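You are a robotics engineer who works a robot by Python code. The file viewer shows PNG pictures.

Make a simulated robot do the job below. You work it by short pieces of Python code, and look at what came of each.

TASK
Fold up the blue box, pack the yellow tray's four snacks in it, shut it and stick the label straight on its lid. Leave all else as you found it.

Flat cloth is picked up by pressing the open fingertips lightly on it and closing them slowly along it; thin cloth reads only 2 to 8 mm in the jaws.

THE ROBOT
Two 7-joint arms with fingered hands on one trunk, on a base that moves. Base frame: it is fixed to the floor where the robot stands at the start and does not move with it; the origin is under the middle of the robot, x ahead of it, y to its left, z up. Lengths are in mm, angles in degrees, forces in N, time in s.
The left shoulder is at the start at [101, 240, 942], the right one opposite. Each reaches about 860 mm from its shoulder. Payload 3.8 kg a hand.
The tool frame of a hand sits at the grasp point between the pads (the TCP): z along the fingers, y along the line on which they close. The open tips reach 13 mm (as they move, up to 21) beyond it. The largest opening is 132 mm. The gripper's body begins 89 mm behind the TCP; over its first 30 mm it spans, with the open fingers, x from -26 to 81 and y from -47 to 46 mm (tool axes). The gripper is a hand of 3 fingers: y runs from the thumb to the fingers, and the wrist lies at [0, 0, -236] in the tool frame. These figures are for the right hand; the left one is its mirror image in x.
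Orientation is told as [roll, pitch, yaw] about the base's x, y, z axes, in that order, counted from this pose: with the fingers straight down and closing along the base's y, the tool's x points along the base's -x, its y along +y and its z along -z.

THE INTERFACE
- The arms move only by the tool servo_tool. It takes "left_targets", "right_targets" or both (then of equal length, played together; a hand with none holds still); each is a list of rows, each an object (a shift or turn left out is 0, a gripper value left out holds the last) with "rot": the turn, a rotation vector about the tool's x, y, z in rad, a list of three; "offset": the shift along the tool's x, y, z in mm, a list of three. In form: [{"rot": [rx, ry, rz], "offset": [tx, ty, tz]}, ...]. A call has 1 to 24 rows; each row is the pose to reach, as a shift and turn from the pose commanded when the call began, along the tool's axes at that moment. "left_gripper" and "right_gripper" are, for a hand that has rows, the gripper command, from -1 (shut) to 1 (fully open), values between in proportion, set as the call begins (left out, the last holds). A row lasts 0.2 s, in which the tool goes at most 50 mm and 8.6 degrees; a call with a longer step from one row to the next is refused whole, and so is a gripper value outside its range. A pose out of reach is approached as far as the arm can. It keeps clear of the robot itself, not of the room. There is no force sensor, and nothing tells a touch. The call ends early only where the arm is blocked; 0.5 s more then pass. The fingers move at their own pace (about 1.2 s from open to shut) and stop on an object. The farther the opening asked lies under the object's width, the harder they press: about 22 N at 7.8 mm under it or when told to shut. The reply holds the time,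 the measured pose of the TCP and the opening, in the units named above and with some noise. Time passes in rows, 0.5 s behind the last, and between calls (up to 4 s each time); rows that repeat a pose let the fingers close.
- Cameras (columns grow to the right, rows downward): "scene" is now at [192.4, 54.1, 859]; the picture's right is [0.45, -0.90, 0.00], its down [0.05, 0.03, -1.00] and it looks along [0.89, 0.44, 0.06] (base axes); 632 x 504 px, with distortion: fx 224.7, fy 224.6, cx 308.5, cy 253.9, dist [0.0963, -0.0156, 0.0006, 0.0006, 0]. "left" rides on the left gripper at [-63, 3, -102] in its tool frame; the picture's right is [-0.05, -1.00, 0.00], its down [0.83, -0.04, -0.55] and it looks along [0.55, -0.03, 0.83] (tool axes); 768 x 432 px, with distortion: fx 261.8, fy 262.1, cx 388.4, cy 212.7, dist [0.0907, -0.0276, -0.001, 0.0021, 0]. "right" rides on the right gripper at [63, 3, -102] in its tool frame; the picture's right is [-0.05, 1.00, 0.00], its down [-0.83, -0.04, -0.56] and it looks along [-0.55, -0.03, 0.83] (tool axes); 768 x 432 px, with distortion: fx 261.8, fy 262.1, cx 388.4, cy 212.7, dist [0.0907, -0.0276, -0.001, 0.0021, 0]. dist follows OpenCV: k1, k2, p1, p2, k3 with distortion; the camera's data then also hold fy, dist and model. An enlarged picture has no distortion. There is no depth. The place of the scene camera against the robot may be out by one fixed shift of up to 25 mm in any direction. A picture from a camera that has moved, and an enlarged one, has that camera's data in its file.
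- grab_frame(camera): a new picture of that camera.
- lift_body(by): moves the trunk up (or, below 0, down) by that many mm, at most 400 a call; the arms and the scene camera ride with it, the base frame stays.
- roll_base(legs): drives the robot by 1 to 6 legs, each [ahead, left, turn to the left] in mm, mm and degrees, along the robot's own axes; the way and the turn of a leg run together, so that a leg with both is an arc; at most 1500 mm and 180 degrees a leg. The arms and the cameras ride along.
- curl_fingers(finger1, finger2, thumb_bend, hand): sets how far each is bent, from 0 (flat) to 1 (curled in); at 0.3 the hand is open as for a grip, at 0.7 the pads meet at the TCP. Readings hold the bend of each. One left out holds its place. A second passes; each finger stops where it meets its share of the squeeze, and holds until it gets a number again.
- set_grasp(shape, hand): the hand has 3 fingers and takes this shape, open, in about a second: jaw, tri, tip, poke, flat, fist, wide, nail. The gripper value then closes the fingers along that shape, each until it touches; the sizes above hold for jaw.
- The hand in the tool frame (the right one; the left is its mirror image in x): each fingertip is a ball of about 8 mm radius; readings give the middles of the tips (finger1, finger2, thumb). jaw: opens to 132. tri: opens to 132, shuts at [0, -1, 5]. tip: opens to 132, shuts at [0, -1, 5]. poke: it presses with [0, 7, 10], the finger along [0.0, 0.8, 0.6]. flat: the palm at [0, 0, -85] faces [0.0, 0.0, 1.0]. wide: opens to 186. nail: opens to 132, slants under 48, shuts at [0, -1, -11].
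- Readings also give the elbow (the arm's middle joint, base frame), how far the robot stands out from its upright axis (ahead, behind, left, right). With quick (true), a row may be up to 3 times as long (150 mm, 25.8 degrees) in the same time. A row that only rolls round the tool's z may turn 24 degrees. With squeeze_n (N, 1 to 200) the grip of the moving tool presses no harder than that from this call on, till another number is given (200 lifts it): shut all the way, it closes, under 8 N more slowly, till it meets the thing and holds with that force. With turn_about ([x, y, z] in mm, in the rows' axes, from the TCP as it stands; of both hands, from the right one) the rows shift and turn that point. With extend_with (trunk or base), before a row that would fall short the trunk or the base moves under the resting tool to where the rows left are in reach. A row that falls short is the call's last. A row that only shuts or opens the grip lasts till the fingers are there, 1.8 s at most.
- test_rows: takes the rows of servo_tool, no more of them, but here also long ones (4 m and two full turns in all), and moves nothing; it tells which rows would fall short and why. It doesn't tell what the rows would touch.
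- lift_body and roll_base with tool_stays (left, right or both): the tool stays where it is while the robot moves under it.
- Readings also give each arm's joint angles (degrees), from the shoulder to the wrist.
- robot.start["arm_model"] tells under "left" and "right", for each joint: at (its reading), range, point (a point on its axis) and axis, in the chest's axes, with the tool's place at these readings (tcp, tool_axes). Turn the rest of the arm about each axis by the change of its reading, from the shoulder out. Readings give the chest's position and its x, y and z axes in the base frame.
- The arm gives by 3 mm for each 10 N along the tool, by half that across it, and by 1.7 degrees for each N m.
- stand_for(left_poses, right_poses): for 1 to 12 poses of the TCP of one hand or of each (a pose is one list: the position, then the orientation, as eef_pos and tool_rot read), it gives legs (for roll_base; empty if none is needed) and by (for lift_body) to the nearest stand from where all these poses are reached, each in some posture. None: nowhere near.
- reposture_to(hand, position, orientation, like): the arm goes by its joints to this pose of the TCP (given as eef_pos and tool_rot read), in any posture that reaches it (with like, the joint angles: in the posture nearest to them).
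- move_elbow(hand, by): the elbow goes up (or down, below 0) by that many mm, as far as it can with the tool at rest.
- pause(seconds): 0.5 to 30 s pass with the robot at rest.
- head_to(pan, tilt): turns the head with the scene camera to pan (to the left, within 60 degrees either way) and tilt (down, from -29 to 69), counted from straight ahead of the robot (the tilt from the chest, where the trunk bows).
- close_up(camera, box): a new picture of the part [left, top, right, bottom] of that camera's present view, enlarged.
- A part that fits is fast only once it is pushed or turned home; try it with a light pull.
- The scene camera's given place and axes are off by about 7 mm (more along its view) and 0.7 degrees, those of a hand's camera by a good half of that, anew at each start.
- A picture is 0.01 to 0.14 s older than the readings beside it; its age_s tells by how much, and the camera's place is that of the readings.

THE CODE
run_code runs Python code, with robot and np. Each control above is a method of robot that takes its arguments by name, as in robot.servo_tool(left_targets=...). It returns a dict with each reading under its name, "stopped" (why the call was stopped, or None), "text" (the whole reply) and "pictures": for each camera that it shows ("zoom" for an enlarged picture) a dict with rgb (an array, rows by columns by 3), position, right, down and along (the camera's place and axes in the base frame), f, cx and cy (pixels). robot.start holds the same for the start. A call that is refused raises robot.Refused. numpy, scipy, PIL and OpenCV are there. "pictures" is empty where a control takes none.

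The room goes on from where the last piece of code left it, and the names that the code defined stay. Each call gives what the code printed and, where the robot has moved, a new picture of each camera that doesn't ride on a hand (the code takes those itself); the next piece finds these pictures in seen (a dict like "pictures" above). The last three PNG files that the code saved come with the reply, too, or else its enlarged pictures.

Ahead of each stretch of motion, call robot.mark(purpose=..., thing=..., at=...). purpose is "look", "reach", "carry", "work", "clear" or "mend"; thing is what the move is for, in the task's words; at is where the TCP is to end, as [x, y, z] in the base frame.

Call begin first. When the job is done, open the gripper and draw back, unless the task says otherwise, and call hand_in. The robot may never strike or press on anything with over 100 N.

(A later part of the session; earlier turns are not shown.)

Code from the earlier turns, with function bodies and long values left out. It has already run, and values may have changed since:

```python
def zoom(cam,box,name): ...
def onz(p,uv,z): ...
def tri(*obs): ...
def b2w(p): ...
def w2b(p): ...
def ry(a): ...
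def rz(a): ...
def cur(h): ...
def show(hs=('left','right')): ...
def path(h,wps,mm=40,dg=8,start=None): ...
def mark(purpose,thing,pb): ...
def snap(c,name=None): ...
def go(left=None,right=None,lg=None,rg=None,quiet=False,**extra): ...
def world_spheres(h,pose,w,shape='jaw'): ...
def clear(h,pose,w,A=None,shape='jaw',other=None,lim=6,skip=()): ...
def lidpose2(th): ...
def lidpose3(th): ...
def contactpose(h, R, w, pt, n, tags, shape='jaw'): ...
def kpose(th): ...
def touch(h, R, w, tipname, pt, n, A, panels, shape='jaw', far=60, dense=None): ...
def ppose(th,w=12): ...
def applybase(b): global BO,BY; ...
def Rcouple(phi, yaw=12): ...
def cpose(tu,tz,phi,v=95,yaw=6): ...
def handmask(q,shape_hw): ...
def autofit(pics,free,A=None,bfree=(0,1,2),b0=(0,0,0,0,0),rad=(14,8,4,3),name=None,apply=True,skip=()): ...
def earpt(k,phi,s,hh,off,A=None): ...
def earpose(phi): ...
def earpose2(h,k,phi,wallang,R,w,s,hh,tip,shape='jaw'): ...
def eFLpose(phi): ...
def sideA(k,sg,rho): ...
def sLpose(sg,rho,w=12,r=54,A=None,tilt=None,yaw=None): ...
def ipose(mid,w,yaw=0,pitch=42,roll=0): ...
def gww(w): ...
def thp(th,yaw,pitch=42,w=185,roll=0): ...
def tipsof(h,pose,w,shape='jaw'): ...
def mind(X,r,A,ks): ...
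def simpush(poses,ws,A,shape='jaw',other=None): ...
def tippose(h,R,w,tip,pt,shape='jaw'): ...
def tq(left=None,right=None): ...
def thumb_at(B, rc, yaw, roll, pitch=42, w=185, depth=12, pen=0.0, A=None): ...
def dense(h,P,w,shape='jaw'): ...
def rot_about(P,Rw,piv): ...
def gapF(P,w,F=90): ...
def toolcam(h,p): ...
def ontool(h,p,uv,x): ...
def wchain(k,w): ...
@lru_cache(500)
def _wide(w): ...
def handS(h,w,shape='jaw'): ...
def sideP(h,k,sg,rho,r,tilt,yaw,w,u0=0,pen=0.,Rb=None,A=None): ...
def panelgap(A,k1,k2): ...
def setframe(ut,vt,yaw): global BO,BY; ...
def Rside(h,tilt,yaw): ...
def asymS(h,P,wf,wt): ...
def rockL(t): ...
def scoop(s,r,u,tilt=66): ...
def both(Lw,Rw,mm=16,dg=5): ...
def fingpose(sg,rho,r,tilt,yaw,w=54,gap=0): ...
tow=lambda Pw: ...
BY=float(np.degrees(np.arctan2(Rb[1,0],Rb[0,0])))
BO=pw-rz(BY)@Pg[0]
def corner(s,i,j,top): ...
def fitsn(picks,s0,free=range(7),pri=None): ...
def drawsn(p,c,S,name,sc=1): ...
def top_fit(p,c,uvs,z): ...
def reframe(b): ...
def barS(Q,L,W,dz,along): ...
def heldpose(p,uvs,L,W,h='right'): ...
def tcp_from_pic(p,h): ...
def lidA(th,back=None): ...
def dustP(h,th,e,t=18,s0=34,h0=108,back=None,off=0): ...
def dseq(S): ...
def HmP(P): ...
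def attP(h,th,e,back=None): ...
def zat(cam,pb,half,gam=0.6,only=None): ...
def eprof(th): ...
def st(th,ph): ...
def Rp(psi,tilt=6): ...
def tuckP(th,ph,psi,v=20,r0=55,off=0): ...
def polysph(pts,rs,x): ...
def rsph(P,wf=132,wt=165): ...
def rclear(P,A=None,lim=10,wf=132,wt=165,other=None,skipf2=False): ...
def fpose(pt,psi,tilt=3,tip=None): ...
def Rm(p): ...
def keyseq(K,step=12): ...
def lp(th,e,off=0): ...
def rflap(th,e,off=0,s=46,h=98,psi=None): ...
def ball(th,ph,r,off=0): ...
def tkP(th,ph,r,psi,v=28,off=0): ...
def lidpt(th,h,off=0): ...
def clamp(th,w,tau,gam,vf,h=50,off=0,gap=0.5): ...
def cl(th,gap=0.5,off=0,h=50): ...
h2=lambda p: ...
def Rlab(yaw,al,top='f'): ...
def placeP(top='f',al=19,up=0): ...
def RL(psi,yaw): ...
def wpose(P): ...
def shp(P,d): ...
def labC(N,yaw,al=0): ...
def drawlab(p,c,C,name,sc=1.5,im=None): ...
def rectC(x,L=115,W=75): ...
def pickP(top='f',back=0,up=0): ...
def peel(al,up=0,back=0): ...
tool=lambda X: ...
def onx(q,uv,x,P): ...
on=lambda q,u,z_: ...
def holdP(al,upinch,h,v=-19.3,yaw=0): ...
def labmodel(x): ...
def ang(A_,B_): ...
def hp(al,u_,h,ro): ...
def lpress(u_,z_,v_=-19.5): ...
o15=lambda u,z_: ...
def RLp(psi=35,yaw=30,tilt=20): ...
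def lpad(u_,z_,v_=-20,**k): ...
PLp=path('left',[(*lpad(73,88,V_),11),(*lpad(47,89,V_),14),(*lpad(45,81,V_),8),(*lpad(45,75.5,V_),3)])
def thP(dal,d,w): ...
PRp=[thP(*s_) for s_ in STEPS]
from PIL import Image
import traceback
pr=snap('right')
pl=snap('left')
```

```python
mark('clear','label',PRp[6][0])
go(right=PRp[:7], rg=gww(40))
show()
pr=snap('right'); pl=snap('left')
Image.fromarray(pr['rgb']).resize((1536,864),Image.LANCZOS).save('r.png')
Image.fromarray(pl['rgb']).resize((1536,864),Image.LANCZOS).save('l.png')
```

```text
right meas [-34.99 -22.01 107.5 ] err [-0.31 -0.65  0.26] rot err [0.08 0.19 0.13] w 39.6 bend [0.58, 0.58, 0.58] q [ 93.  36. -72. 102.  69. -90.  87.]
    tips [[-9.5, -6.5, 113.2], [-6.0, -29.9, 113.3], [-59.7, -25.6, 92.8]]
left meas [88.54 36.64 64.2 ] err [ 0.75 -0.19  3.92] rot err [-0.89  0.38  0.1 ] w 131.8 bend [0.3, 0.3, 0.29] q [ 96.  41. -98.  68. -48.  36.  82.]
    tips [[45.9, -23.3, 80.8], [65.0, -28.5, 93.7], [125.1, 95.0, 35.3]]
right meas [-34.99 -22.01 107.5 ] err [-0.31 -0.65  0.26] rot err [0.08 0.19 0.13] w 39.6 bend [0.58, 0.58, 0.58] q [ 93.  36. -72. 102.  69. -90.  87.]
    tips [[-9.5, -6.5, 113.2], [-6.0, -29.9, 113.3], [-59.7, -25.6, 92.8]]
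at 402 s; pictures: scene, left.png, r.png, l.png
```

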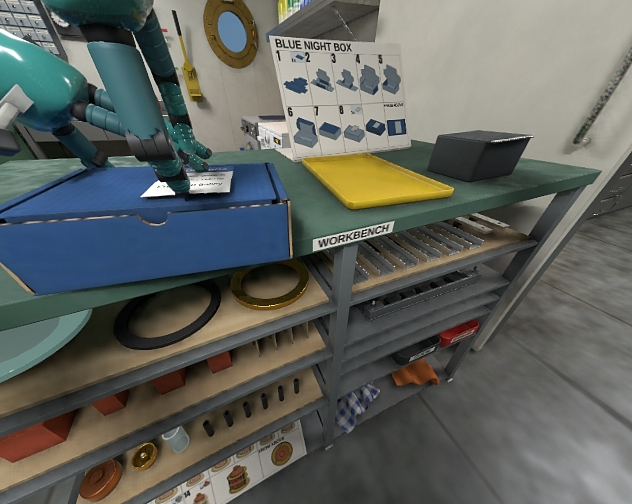

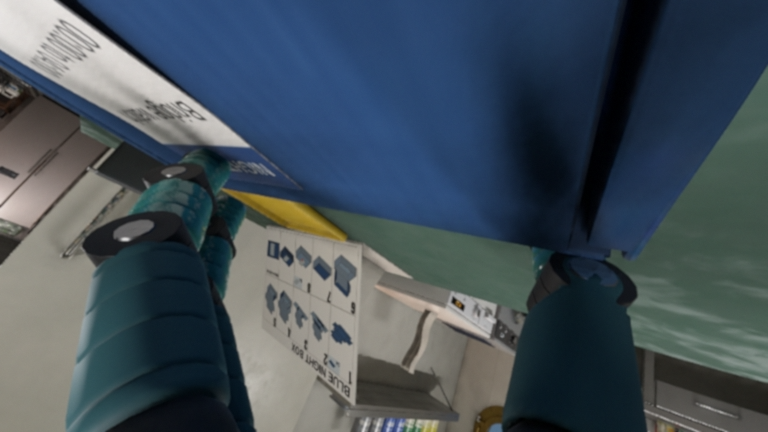

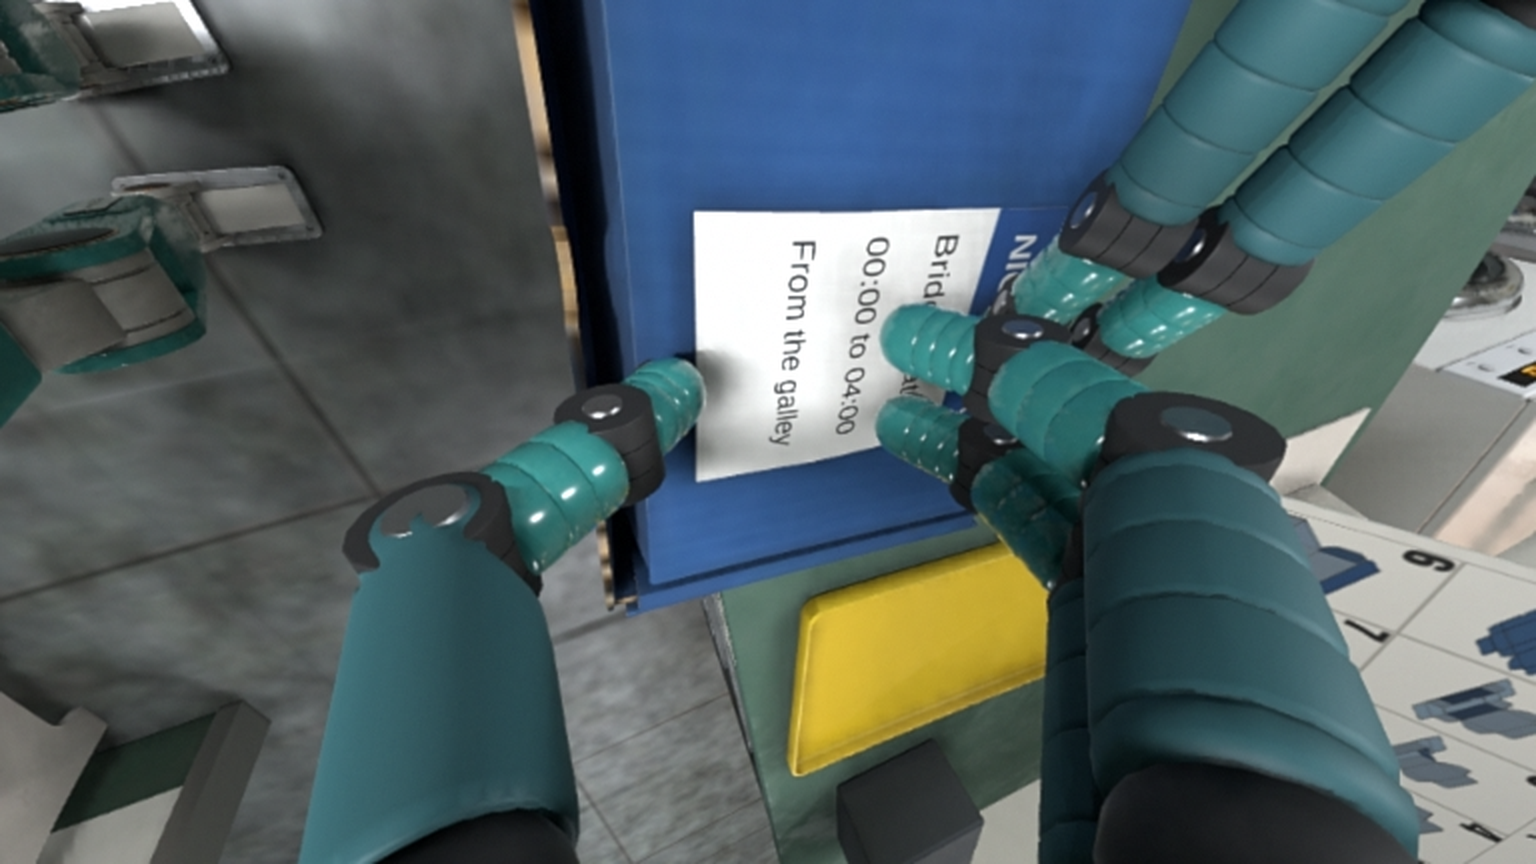

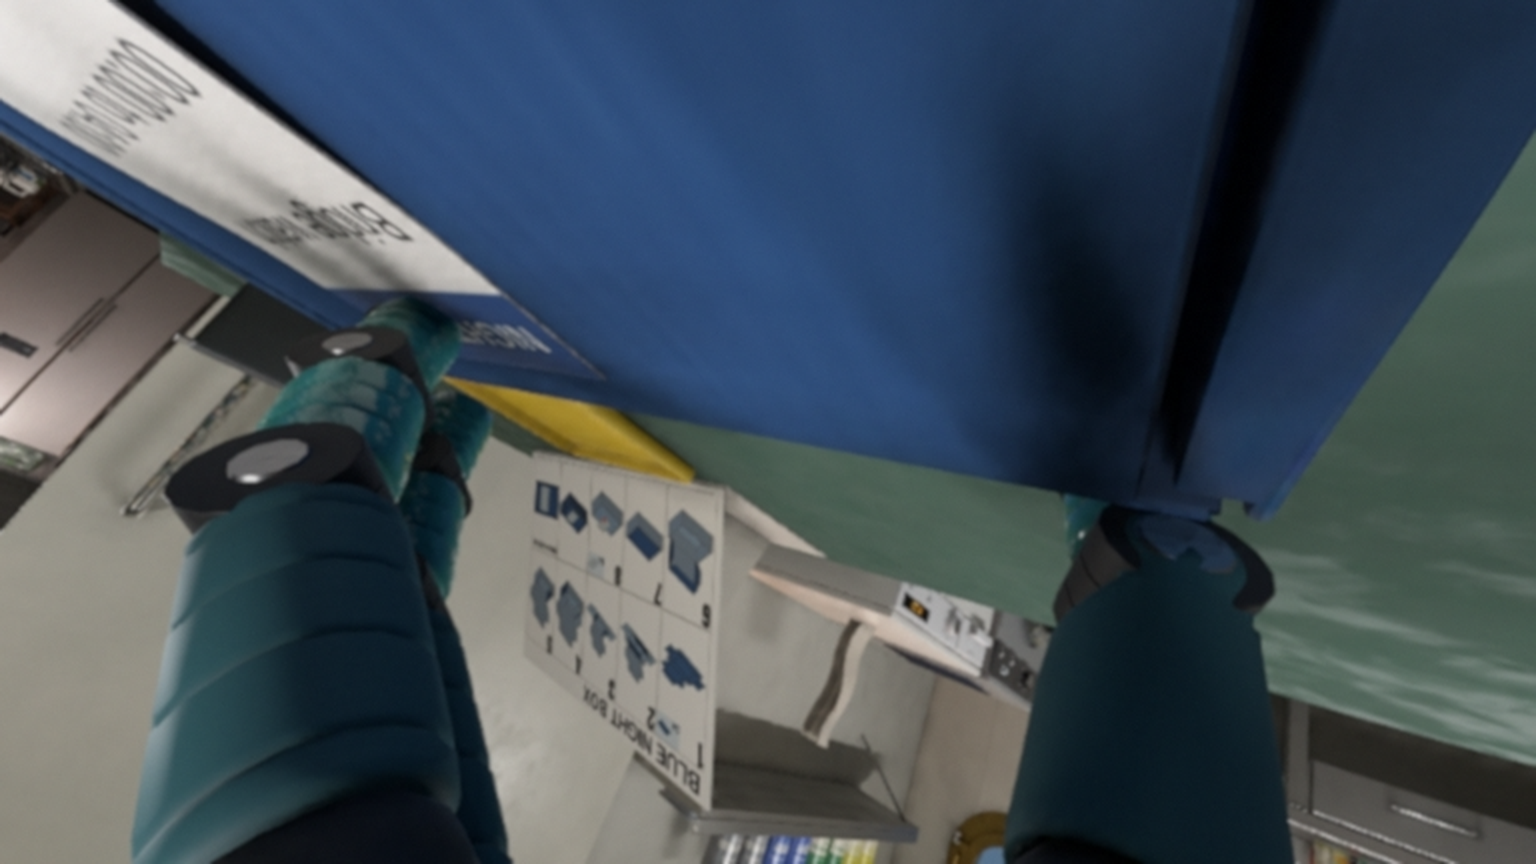

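```python
z1=zoom('scene',[110,120,270,240],'z1.png')
z2=zoom('right',[290,80,560,260],'z2.png')
z3=zoom('left',[0,0,320,200],'z3.png')
```

```text
at 402 s; pictures: z1.png.png, z2.png.png, z3.png.png
```

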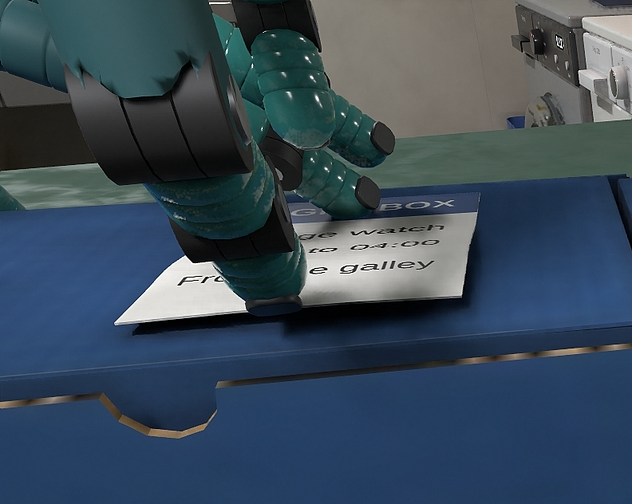

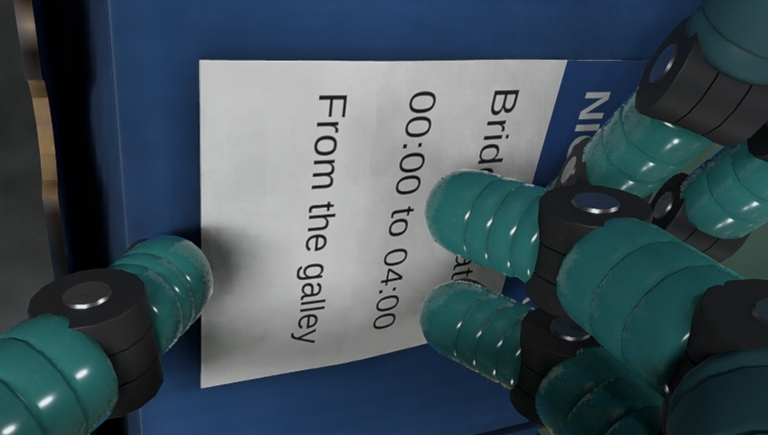

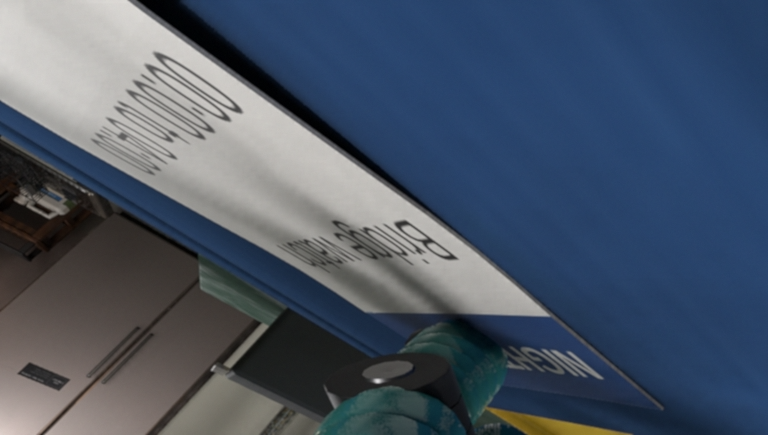

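```python
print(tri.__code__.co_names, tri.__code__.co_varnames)
print(type(z1), z1.keys() if isinstance(z1,dict) else None)
print(z1['rgb'].shape, z2['rgb'].shape)
try:
    print(tri((z1,(115,324)),(z2,(200,60))))
    print(tri((z1,(463,297)),(z2,(201,387))))
except Exception as e: print('E',e)
for z_ in (74.5,78,82,86):
    print(z_, np.round(onz(z2,(200,60),z_),1), np.round(onz(z2,(201,387),z_),1), np.round(onz(z2,(567,60),z_),1))
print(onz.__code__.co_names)
```

```text
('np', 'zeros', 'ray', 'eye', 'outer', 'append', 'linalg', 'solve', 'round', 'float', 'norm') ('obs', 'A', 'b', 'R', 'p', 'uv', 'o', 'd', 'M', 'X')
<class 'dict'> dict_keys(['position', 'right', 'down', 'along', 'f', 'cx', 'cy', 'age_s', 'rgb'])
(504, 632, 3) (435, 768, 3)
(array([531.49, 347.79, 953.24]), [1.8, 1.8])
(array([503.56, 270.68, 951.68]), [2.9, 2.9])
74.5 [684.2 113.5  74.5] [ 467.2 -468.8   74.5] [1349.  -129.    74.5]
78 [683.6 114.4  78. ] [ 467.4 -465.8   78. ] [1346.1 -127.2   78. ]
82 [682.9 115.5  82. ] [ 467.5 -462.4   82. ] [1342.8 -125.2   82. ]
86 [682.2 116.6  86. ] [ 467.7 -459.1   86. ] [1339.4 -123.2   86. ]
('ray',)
at 402 s; pictures: none, as the robot has not moved
```

```python
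print(BO,BY)
def onb(p,uv,z_): 
    return w2b(onz(p,uv,b2w(np.array([0,0,z_]))[2]))
print(np.round(w2b(tri((z1,(115,324)),(z2,(200,60)))[0]),1), np.round(w2b(tri((z1,(463,297)),(z2,(201,387)))[0]),1))
for z_ in (74.5,78,82,86):
    a_,b_=onb(z2,(200,60),z_),onb(z2,(201,387),z_)
    print(z_, np.round(a_,1), np.round(b_,1), round(np.linalg.norm(a_-b_),1), np.round(onb(z2,(567,60),z_),1))
```

```text
[569.95 319.42 879.1 ] -20.282346013985663
[-45.9  13.3  74.1] [-45.4 -68.7  72.6]
74.5 [-47.   15.   74.5] [-47.2 -63.7  74.5] 78.7 [42.6 15.4 74.5]
78 [-47.9  15.7  78. ] [-48.1 -60.8  78. ] 76.5 [39.2 16.  78. ]
82 [-48.9  16.4  82. ] [-49.1 -57.6  82. ] 74.0 [35.4 16.8 82. ]
86 [-49.9  17.2  86. ] [-50.1 -54.4  86. ] 71.6 [31.6 17.5 86. ]
at 402 s; pictures: none, as the robot has not moved
```

```python
Rv=np.array([[0,1,0],[1,0,0],[0,0,-1.]])
Rv=rz(3)@Rv
for w_ in (24,40):
    print(w_, tipsof('right',(np.zeros(3),Rv),w_,'wide'))
def rpress(z_,u_=-11.5,v_=-23,w_=24,R_=Rv):
    t=tipsof('right',(np.zeros(3),R_),w_,'wide')
    f_=(np.array(t['f1_tip'])+np.array(t['f2_tip']))/2; th=np.array(t['th_tip'])
    mid=(f_+th)/2
    return (np.array([u_,v_,z_])-mid,R_)
Pp=rpress(77.5)
print(Pp[0], tipsof('right',Pp,24,'wide'))
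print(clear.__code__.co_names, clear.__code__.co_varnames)
try:
    print(clear('right',rpress(83),24,shape='wide',other=('left',cur('left'),132),lim=15))
except Exception: traceback.print_exc()
```

```text
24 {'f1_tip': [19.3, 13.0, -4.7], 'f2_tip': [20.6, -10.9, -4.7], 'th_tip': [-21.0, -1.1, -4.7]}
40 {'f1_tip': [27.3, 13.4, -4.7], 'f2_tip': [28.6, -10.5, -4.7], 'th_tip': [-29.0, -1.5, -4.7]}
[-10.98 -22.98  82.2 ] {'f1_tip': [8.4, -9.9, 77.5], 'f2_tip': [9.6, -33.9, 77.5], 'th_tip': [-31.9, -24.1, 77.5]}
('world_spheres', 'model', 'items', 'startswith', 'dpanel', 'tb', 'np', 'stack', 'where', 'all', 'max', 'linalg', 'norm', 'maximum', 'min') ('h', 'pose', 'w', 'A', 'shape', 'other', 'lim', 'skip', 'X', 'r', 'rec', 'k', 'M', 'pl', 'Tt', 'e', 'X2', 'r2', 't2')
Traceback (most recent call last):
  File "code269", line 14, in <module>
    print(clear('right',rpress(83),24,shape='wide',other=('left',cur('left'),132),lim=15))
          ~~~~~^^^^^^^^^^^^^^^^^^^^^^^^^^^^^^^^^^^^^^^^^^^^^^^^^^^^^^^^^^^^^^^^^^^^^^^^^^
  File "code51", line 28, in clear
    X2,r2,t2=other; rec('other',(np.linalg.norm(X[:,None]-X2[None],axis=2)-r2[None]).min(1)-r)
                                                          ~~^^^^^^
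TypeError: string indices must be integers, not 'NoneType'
at 402 s; pictures: none, as the robot has not moved
```

```python
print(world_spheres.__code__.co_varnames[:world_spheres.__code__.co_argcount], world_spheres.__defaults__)
OL=world_spheres('left',cur('left'),132)
print(clear('right',rpress(83),24,shape='wide',other=OL,lim=25))
print(clear('right',cur('right'),40,shape='wide',other=OL,lim=25))
PP=path('right',[rpress(96)+(15,),rpress(88)+(8,),rpress(83)+(5,),rpress(77.5)+(3,)],dg=7)
for p_ in PP: print(np.round(p_[0],1), tipsof('right',p_,24,'wide'), clear('right',p_,24,shape='wide',other=OL,lim=12))
print(tq(right=PP))
```

```text
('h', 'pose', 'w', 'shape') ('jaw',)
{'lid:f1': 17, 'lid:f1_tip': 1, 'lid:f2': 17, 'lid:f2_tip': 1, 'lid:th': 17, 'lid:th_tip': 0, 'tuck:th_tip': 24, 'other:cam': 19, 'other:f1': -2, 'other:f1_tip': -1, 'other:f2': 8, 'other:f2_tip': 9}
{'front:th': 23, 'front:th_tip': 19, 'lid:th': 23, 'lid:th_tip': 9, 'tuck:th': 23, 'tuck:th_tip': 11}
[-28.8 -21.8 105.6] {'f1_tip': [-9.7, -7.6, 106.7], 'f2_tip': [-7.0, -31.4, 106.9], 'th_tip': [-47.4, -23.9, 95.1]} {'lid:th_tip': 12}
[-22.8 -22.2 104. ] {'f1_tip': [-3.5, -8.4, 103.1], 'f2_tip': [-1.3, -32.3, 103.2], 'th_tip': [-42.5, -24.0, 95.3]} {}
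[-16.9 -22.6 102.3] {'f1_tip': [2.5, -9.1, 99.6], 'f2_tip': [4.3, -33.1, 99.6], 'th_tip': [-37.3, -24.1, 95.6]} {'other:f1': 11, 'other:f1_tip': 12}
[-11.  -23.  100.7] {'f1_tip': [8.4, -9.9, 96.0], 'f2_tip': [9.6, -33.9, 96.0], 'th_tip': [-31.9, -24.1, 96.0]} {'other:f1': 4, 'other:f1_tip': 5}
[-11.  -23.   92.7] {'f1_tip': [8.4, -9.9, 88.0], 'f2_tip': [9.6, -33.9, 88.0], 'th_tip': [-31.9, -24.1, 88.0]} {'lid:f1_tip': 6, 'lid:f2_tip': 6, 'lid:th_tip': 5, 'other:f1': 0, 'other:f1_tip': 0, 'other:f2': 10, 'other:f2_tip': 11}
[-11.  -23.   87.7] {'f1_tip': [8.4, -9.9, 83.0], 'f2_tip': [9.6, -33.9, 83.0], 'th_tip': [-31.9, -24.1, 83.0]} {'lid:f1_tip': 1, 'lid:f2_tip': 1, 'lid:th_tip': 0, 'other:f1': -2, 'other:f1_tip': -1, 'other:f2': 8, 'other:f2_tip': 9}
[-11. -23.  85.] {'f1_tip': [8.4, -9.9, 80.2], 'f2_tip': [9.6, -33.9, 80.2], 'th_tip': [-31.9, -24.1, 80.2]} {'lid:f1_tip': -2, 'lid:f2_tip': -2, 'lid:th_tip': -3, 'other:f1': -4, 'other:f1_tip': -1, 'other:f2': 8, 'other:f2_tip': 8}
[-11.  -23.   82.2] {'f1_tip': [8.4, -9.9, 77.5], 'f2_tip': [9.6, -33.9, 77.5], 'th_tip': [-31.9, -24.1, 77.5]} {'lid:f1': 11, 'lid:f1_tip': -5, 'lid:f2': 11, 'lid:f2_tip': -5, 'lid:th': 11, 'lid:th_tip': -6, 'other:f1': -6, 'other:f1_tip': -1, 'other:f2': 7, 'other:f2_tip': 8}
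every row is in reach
at 402 s; pictures: scene
```

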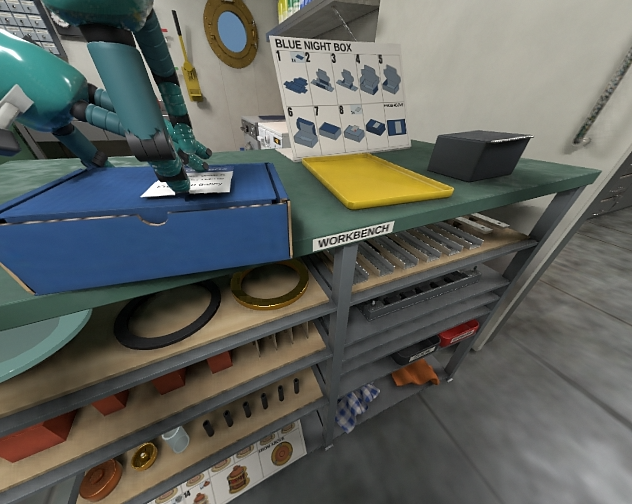

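```python
pL,RL0=cur('left')
RLf=rz(-32)@RL0
pLf=np.array([75,190,175.])
camL=pLf+RLf@np.array([-63,3,-102.]); al_=RLf@np.array([.55,-.03,.83])
print('cam',camL,al_, (np.array([40,-10,70])-camL)/np.linalg.norm(np.array([40,-10,70])-camL))
PL2=path('left',[(pL+[1,0,9],RL0,9),(pL+[10,10,32],RL0,28),(pLf,RLf,36)],dg=7)
PP2=[cur('right')]+PP
print(len(PL2),len(PP2))
n_=max(len(PL2),len(PP2))
while len(PL2)<n_: PL2.append(PL2[-1])
for a_,b_ in zip(PL2,PP2):
    print(np.round(a_[0]), clear('left',a_,132,lim=10), '|', np.round(b_[0]), clear('right',b_,24,shape='wide',other=world_spheres('left',a_,132),lim=15))
print(tq(left=PL2))
```

```text
cam [ 35.14 293.51 220.58] [ 0.35 -0.86 -0.35] [ 0.01 -0.9  -0.44]
8 9
[88. 37. 65.] {'back:th': 9, 'lid:f1_tip': -2} | [-35. -21. 107.] {'lid:th_tip': 12}
[89. 37. 69.] {'lid:f1_tip': 2} | [-29. -22. 106.] {'lid:th_tip': 12}
[98. 47. 92.] {} | [-23. -22. 104.] {'lid:th_tip': 12}
[ 93.  75. 109.] {} | [-17. -23. 102.] {'lid:th_tip': 12}
[ 89. 104. 125.] {} | [-11. -23. 101.] {'lid:f1_tip': 14, 'lid:f2_tip': 14, 'lid:th_tip': 13}
[ 84. 133. 142.] {} | [-11. -23.  93.] {'lid:f1_tip': 6, 'lid:f2_tip': 6, 'lid:th_tip': 5}
[ 80. 161. 158.] {} | [-11. -23.  88.] {'lid:f1_tip': 1, 'lid:f2_tip': 1, 'lid:th_tip': 0}
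[ 75. 190. 175.] {} | [-11. -23.  85.] {'lid:f1': 14, 'lid:f1_tip': -2, 'lid:f2': 14, 'lid:f2_tip': -2, 'lid:th': 14, 'lid:th_tip': -3}
[ 75. 190. 175.] {} | [-11. -23.  82.] {'lid:f1': 11, 'lid:f1_tip': -5, 'lid:f2': 11, 'lid:f2_tip': -5, 'lid:th': 11, 'lid:th_tip': -6}
left hand would fall short: row 8, 9 (row 8: the arm is stretched; short by 23.0 mm and 4.0 degrees; the last pose is in reach with the trunk moved by -50.0 mm; with exte
at 402 s; pictures: scene
```

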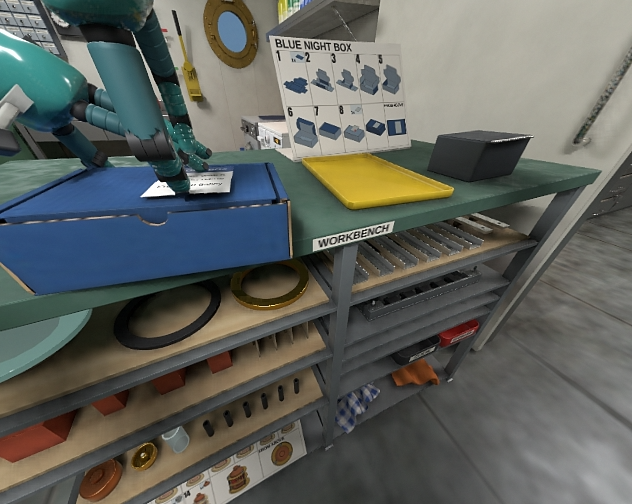

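```python
RLf=rz(-25)@RL0
pLf=np.array([10,190,175.])
camL=pLf+RLf@np.array([-63,3,-102.]); al_=RLf@np.array([.55,-.03,.83])
print('cam',camL,al_, (np.array([40,-10,70])-camL)/np.linalg.norm(np.array([40,-10,70])-camL))
PL2=path('left',[(pL+[1,0,9],RL0,9),(pL+[8,10,32],RL0,28),(pLf,RLf,32)],dg=7)
PP2=[cur('right')]+PP
print(len(PL2),len(PP2))
n_=max(len(PL2),len(PP2))
while len(PL2)<n_: PL2.append(PL2[-1])
for a_,b_ in zip(PL2,PP2):
    print(np.round(a_[0]), clear('left',a_,132,lim=14), '|', np.round(b_[0]), {k:v for k,v in clear('right',b_,24,shape='wide',other=world_spheres('left',a_,132),lim=30).items() if k.startswith('other')})
print(tq(left=PL2))
```

```text
cam [-42.18 287.88 220.58] [ 0.45 -0.81 -0.35] [ 0.24 -0.87 -0.44]
9 9
[88. 37. 65.] {'back:th': 9, 'eBL:th': 11, 'lid:f1': 13, 'lid:f1_tip': -2, 'lid:f2_tip': 11, 'lid:th': 10, 'dL:th': 13, 'sL:th': 13, 'r1L:th': 14} | [-35. -21. 107.] {}
[89. 37. 69.] {'back:th': 12, 'eBL:th': 13, 'lid:f1_tip': 2, 'lid:th': 13} | [-29. -22. 106.] {'other:f1': 25, 'other:f1_tip': 25}
[96. 47. 92.] {} | [-23. -22. 104.] {'other:f1': 17, 'other:f1_tip': 23, 'other:f2': 26, 'other:f2_tip': 30}
[ 81.  71. 106.] {} | [-17. -23. 102.] {'other:f1': 11, 'other:f1_tip': 15, 'other:f2': 29}
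[ 67.  95. 120.] {} | [-11. -23. 101.] {'other:cam': 23, 'other:f1': 23}
[ 53. 118. 134.] {} | [-11. -23.  93.] {'other:cam': 11}
[ 39. 142. 147.] {} | [-11. -23.  88.] {'other:cam': 20}
[ 24. 166. 161.] {} | [-11. -23.  85.] {}
[ 10. 190. 175.] {} | [-11. -23.  82.] {}
every row is in reach
at 402 s; pictures: scene
```

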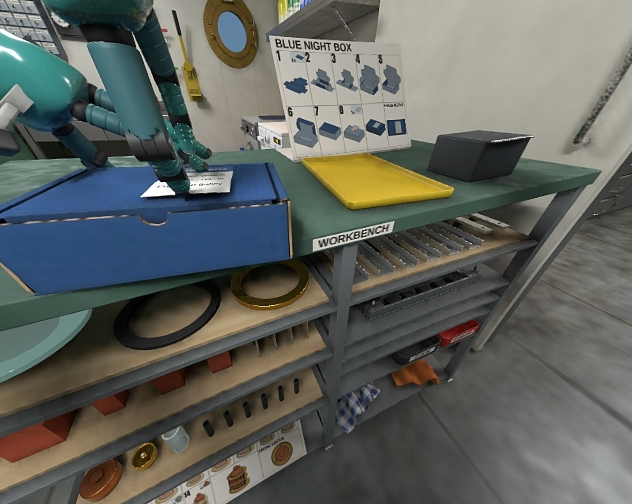

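```python
PL2=path('left',[(pL+[1,0,9],RL0,9),(pL+[12,14,30],RL0,30),(np.array([98,120,120.]),rz(-8)@RL0,42),(pLf,RLf,36)],dg=7)
PP2=[cur('right'),cur('right')]+PP
n_=max(len(PL2),len(PP2))
while len(PL2)<n_: PL2.append(PL2[-1])
mn=99
for a_,b_ in zip(PL2,PP2):
    c_={k:v for k,v in clear('right',b_,24,shape='wide',other=world_spheres('left',a_,132),lim=40).items() if k.startswith('other')}
    print(np.round(a_[0]), '|', np.round(b_[0]), c_)
    mn=min([mn]+list(c_.values()))
r1=tq(left=PL2,right=PP2); print(r1,mn,len(PL2),len(PP2))
if mn>=18 and 'short' not in r1:
    mark('work','label',PP2[-1][0])
    go(left=PL2,right=PP2,rg=gww(24))
    pr=snap('right'); pl=snap('left')
    Image.fromarray(pr['rgb']).resize((1536,864),Image.LANCZOS).save('r.png')
    z1=zoom('scene',[110,120,270,240],'z1')
```

```text
[88. 37. 65.] | [-35. -21. 107.] {'other:f1': 34, 'other:f1_tip': 34, 'other:f2_tip': 38}
[89. 37. 69.] | [-35. -21. 107.] {'other:f1': 33, 'other:f1_tip': 34, 'other:f2': 39, 'other:f2_tip': 37}
[100.  51.  90.] | [-29. -22. 106.] {'other:f1': 33, 'other:f1_tip': 35, 'other:f2': 40}
[ 99.  85. 105.] | [-23. -22. 104.] {'other:f1': 36}
[ 98. 120. 120.] | [-17. -23. 102.] {}
[ 76. 138. 134.] | [-11. -23. 101.] {}
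[ 54. 155. 148.] | [-11. -23.  93.] {'other:cam': 37}
[ 32. 172. 161.] | [-11. -23.  88.] {}
[ 10. 190. 175.] | [-11. -23.  85.] {}
[ 10. 190. 175.] | [-11. -23.  82.] {}
every row is in reach 33 10 10
left meas [ 10.13 188.8  175.3 ] err [ 0.13 -1.2   0.3 ] rot err [ 0.17 -0.13 -0.05] w 131.4 bend [0.3, 0.3, 0.3] q [ 95.  60. -84.  62. -40.  75.  46.]
    tips [[-54.2, 152.4, 190.4], [-39.3, 139.5, 203.3], [68.4, 226.5, 147.8]]
right meas [ -8.78 -24.27  86.  ] err [ 2.19 -1.29  3.8 ] rot err [ 0.22 -0.49 -0.22] w 24.3 bend [0.64, 0.63, 0.62] q [ 91.  30. -67.  74.  86. -93.  70.]
    tips [[9.6, -10.7, 81.3], [10.3, -35.2, 81.1], [-29.0, -25.5, 82.3]]
at 405 s; pictures: scene, left.png, r.png, z1.png
```

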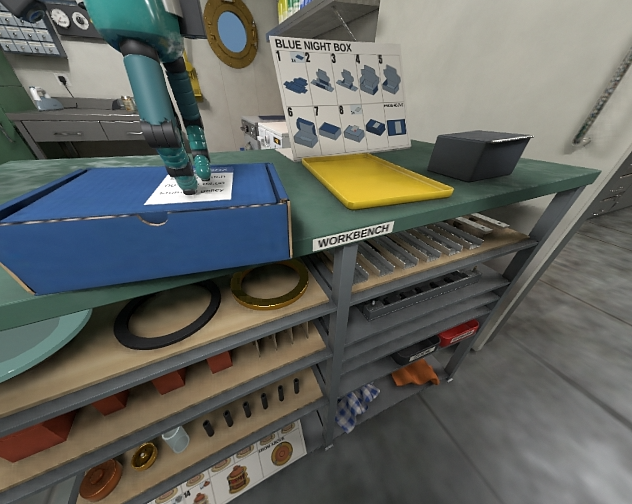

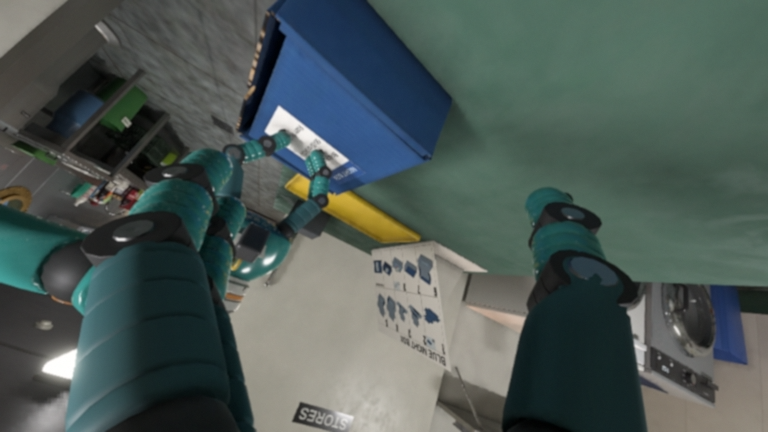

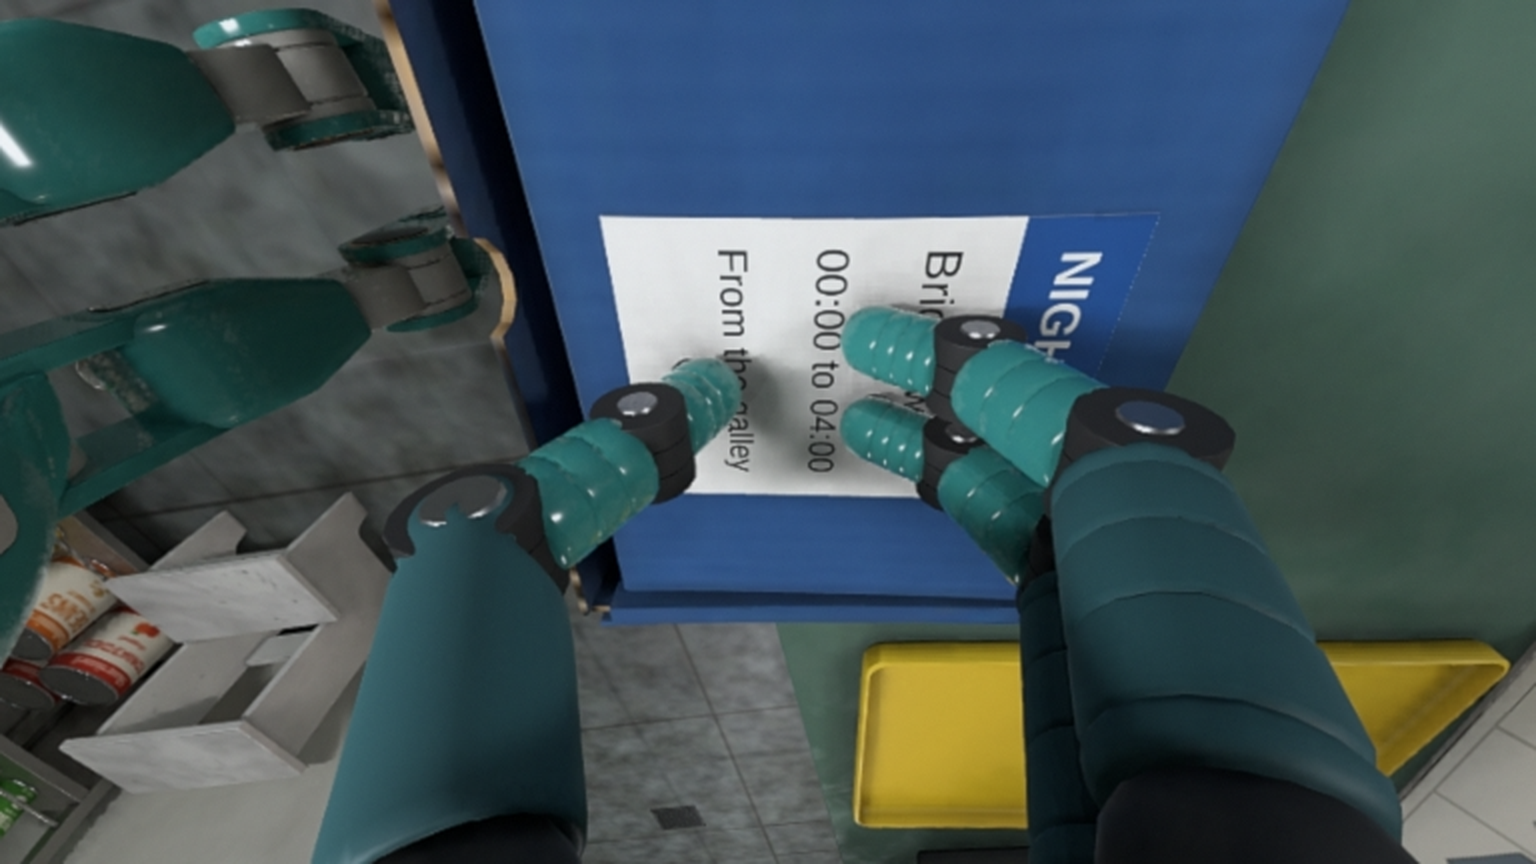

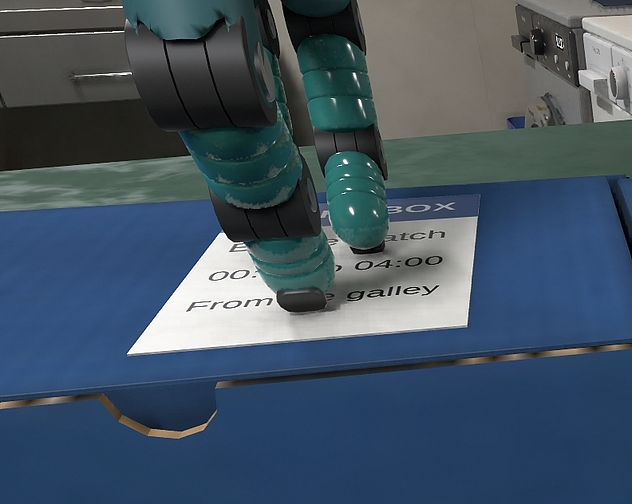

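```python
p0,R0=cur('right')
mark('work','label',p0+[0,0,-3])
go(right=[(p0+[0,0,-1.5],R0),(p0+[0,0,-3],R0)],rg=gww(42))
pr=snap('right')
Image.fromarray(pr['rgb']).resize((1536,864),Image.LANCZOS).save('r.png')
z1=zoom('scene',[110,120,270,240],'z1')
```

```text
right meas [-13.86 -21.78  86.3 ] err [-2.89  1.2   7.1 ] rot err [ 0.23 -0.49 -0.02] w 44.8 bend [0.56, 0.57, 0.57] q [ 91.  30. -67.  75.  86. -93.  70.]
    tips [[16.6, -8.3, 82.0], [16.7, -32.4, 82.6], [-43.0, -23.6, 82.2]]
at 406 s; pictures: scene, right.png, r.png, z1.png
```

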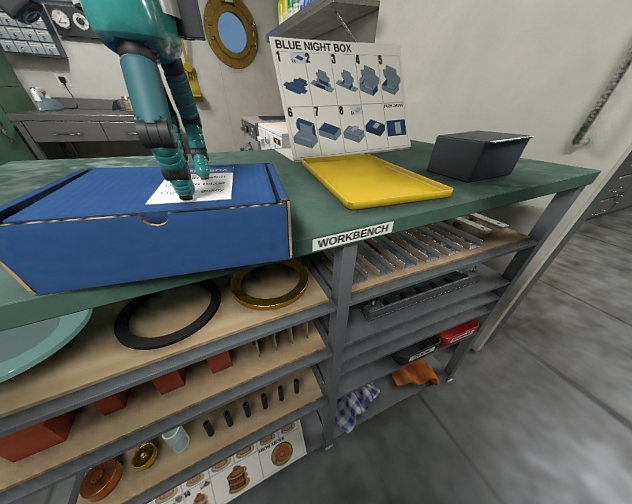

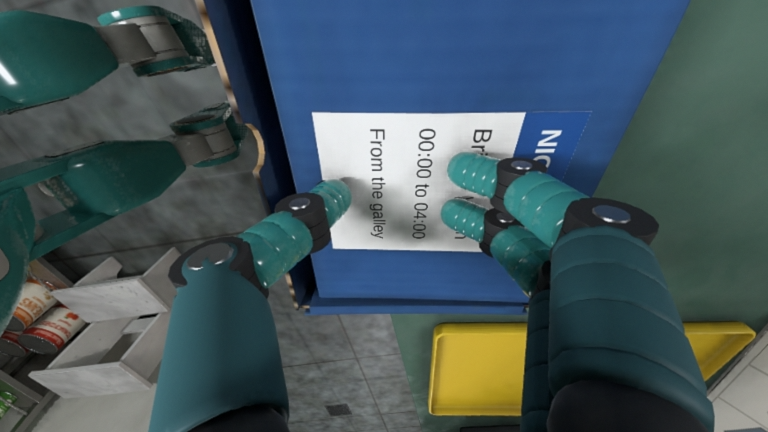

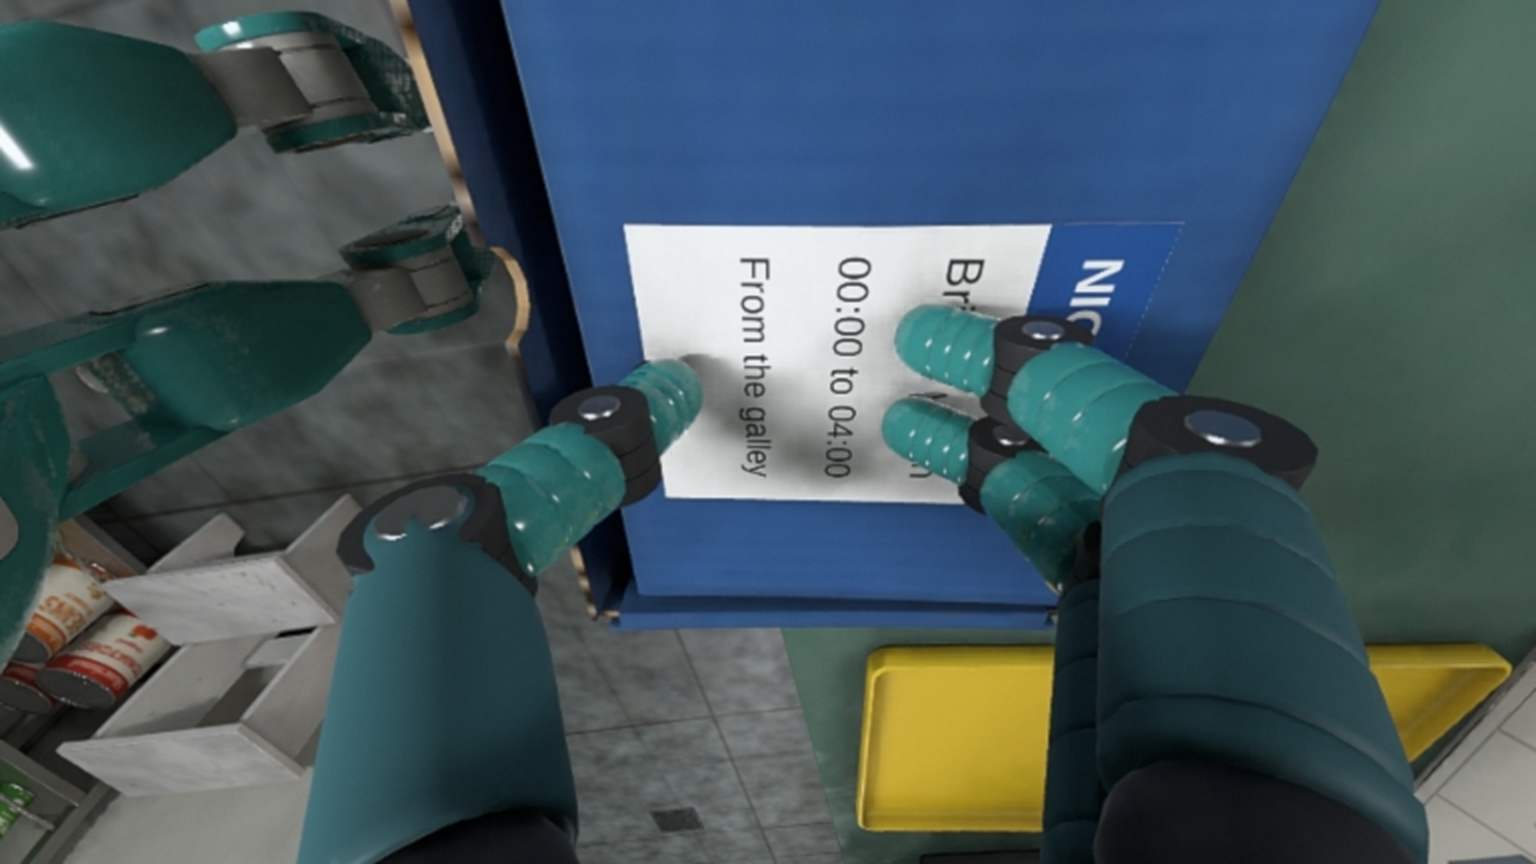

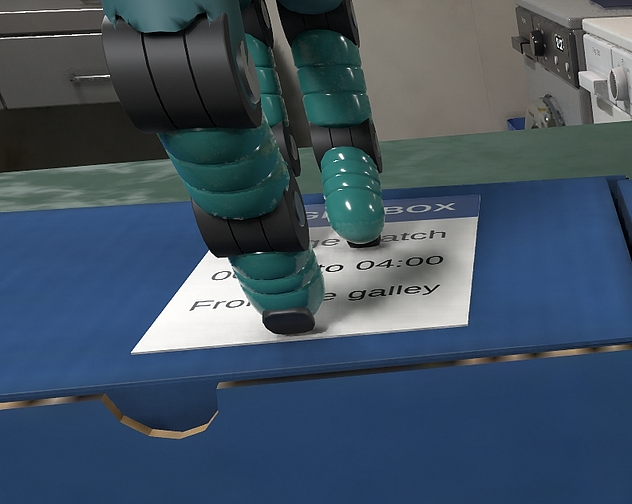

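```python
Rpu=rz(8)@ry(-26)@np.array([[0,1,0],[1,0,0],[0,0,-1.]])
print(Rpu[:,2])
def thpose(pt,R_=Rpu,w_=100):
    t=tipsof('right',(np.zeros(3),R_),w_,'wide')
    return (np.array(pt,float)-np.array(t['th_tip']),R_)
for u_ in (-110,-100,-95,-90,-88):
    P_=thpose((u_,-42,50)); print(u_, np.round(P_[0]), tipsof('right',P_,100,'wide'), clear('right',P_,100,shape='wide',lim=15))
p0,R0=cur('right')
Rh=rz(5)@ry(-10)@np.array([[0,1,0],[1,0,0],[0,0,-1.]])
PQ=path('right',[(p0+[0,0,10],R0,10),(p0+[-4,-2,26],rz(3)@ry(-3)@np.array([[0,1,0],[1,0,0],[0,0,-1.]]),20),thpose((-92,-38,96),Rh)+(22,),thpose((-106,-43,72),rz(7)@ry(-20)@np.array([[0,1,0],[1,0,0],[0,0,-1.]]))+(20,),thpose((-103,-43,50))+(16,)],dg=6)
for p_ in PQ: print(np.round(p_[0]), tipsof('right',p_,100,'wide')['th_tip'], clear('right',p_,100,shape='wide',lim=12), clear('right',p_,70,shape='wide',lim=8))
print(tq(right=PQ))
```

```text
[ 0.43  0.06 -0.9 ]
-110 [-60. -35.  80.] {'f1_tip': [-7.5, -15.5, 101.3], 'f2_tip': [-4.2, -39.2, 101.3], 'th_tip': [-110.0, -42.0, 50.0]} {}
-100 [-50. -35.  80.] {'f1_tip': [2.5, -15.5, 101.3], 'f2_tip': [5.8, -39.2, 101.3], 'th_tip': [-100.0, -42.0, 50.0]} {'front:th_tip': 11}
-95 [-44. -35.  80.] {'f1_tip': [7.5, -15.5, 101.3], 'f2_tip': [10.8, -39.2, 101.3], 'th_tip': [-95.0, -42.0, 50.0]} {'front:th_tip': 6}
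-90 [-40. -35.  80.] {'f1_tip': [12.5, -15.5, 101.3], 'f2_tip': [15.8, -39.2, 101.3], 'th_tip': [-90.0, -42.0, 50.0]} {'front:th': 12, 'front:th_tip': 1, 'tuck:th_tip': 11}
-88 [-38. -35.  80.] {'f1_tip': [14.5, -15.5, 101.3], 'f2_tip': [17.8, -39.2, 101.3], 'th_tip': [-88.0, -42.0, 50.0]} {'front:th': 10, 'front:th_tip': -1, 'tuck:th_tip': 9}
[-11. -23.  89.] [-69.9, -26.1, 84.5] {'front:th_tip': 6, 'lid:f1_tip': 2, 'lid:f2_tip': 2, 'lid:th_tip': 2, 'tuck:th_tip': 3} {'lid:f1_tip': 2, 'lid:f2_tip': 2, 'lid:th_tip': 1, 'tuck:th_tip': 6}
[-15. -25. 105.] [-73.6, -28.0, 97.4] {} {}
[-25. -29. 108.] [-82.9, -33.0, 96.7] {} {}
[-35. -33. 111.] [-92.0, -38.0, 96.0] {} {}
[-44. -35. 104.] [-99.2, -40.5, 83.9] {'front:th_tip': 11} {'front:th_tip': 7}
[-53. -36.  97.] [-106.0, -43.0, 72.0] {} {'front:th_tip': 2}
[-53. -36.  88.] [-104.6, -43.0, 61.0] {} {'front:th_tip': 0}
[-52. -36.  80.] [-103.0, -43.0, 50.0] {} {'front:th_tip': 0}
every row is in reach
at 406 s; pictures: scene
```

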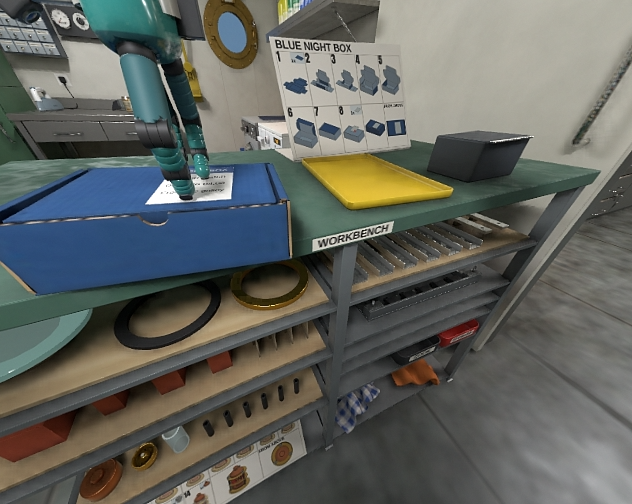

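```python
R00=np.array([[0,1,0],[1,0,0],[0,0,-1.]])
dpush=np.array([np.cos(np.radians(8)),np.sin(np.radians(8)),0])
c0=np.array([-89,-42,50.])
PQ=path('right',[(p0+[0,0,14],R0,14),(p0+[-4,-2,28],rz(3)@ry(-3)@R00,20),thpose((-94,-38,97),Rh)+(20,),thpose((-110,-44,74),rz(7)@ry(-20)@R00)+(18,),thpose((-104,-44,52))+(16,)],dg=6)
PS=path('right',[thpose(c0)+(9,),thpose(c0+55*dpush)+(9,)],start=PQ[-1])
print(len(PQ),len(PS))
r1=tq(right=PQ+PS); print(r1)
if 'short' not in r1:
    mark('mend','blue box',PS[-1][0])
    go(right=PQ+PS,rg=gww(100))
    pr=snap('right'); pl=snap('left')
    Image.fromarray(pr['rgb']).resize((1536,864),Image.LANCZOS).save('r.png')
    z1=zoom('scene',[0,110,320,310],'z1')
```

```text
8 9
every row is in reach
right meas [ 16.88 -28.22  79.7 ] err [ 0.91 -0.97 -0.4 ] rot err [ 38.75   5.76 -81.05] w 100.4 bend [0.4, 0.39, 0.4] q [ 90.  37. -75.  96.  63. -83.  82.]
    tips [[37.8, -84.0, 80.4], [16.6, -86.8, 70.4], [11.0, 30.4, 76.4]]
at 410 s; pictures: scene, left.png, r.png, z1.png
```

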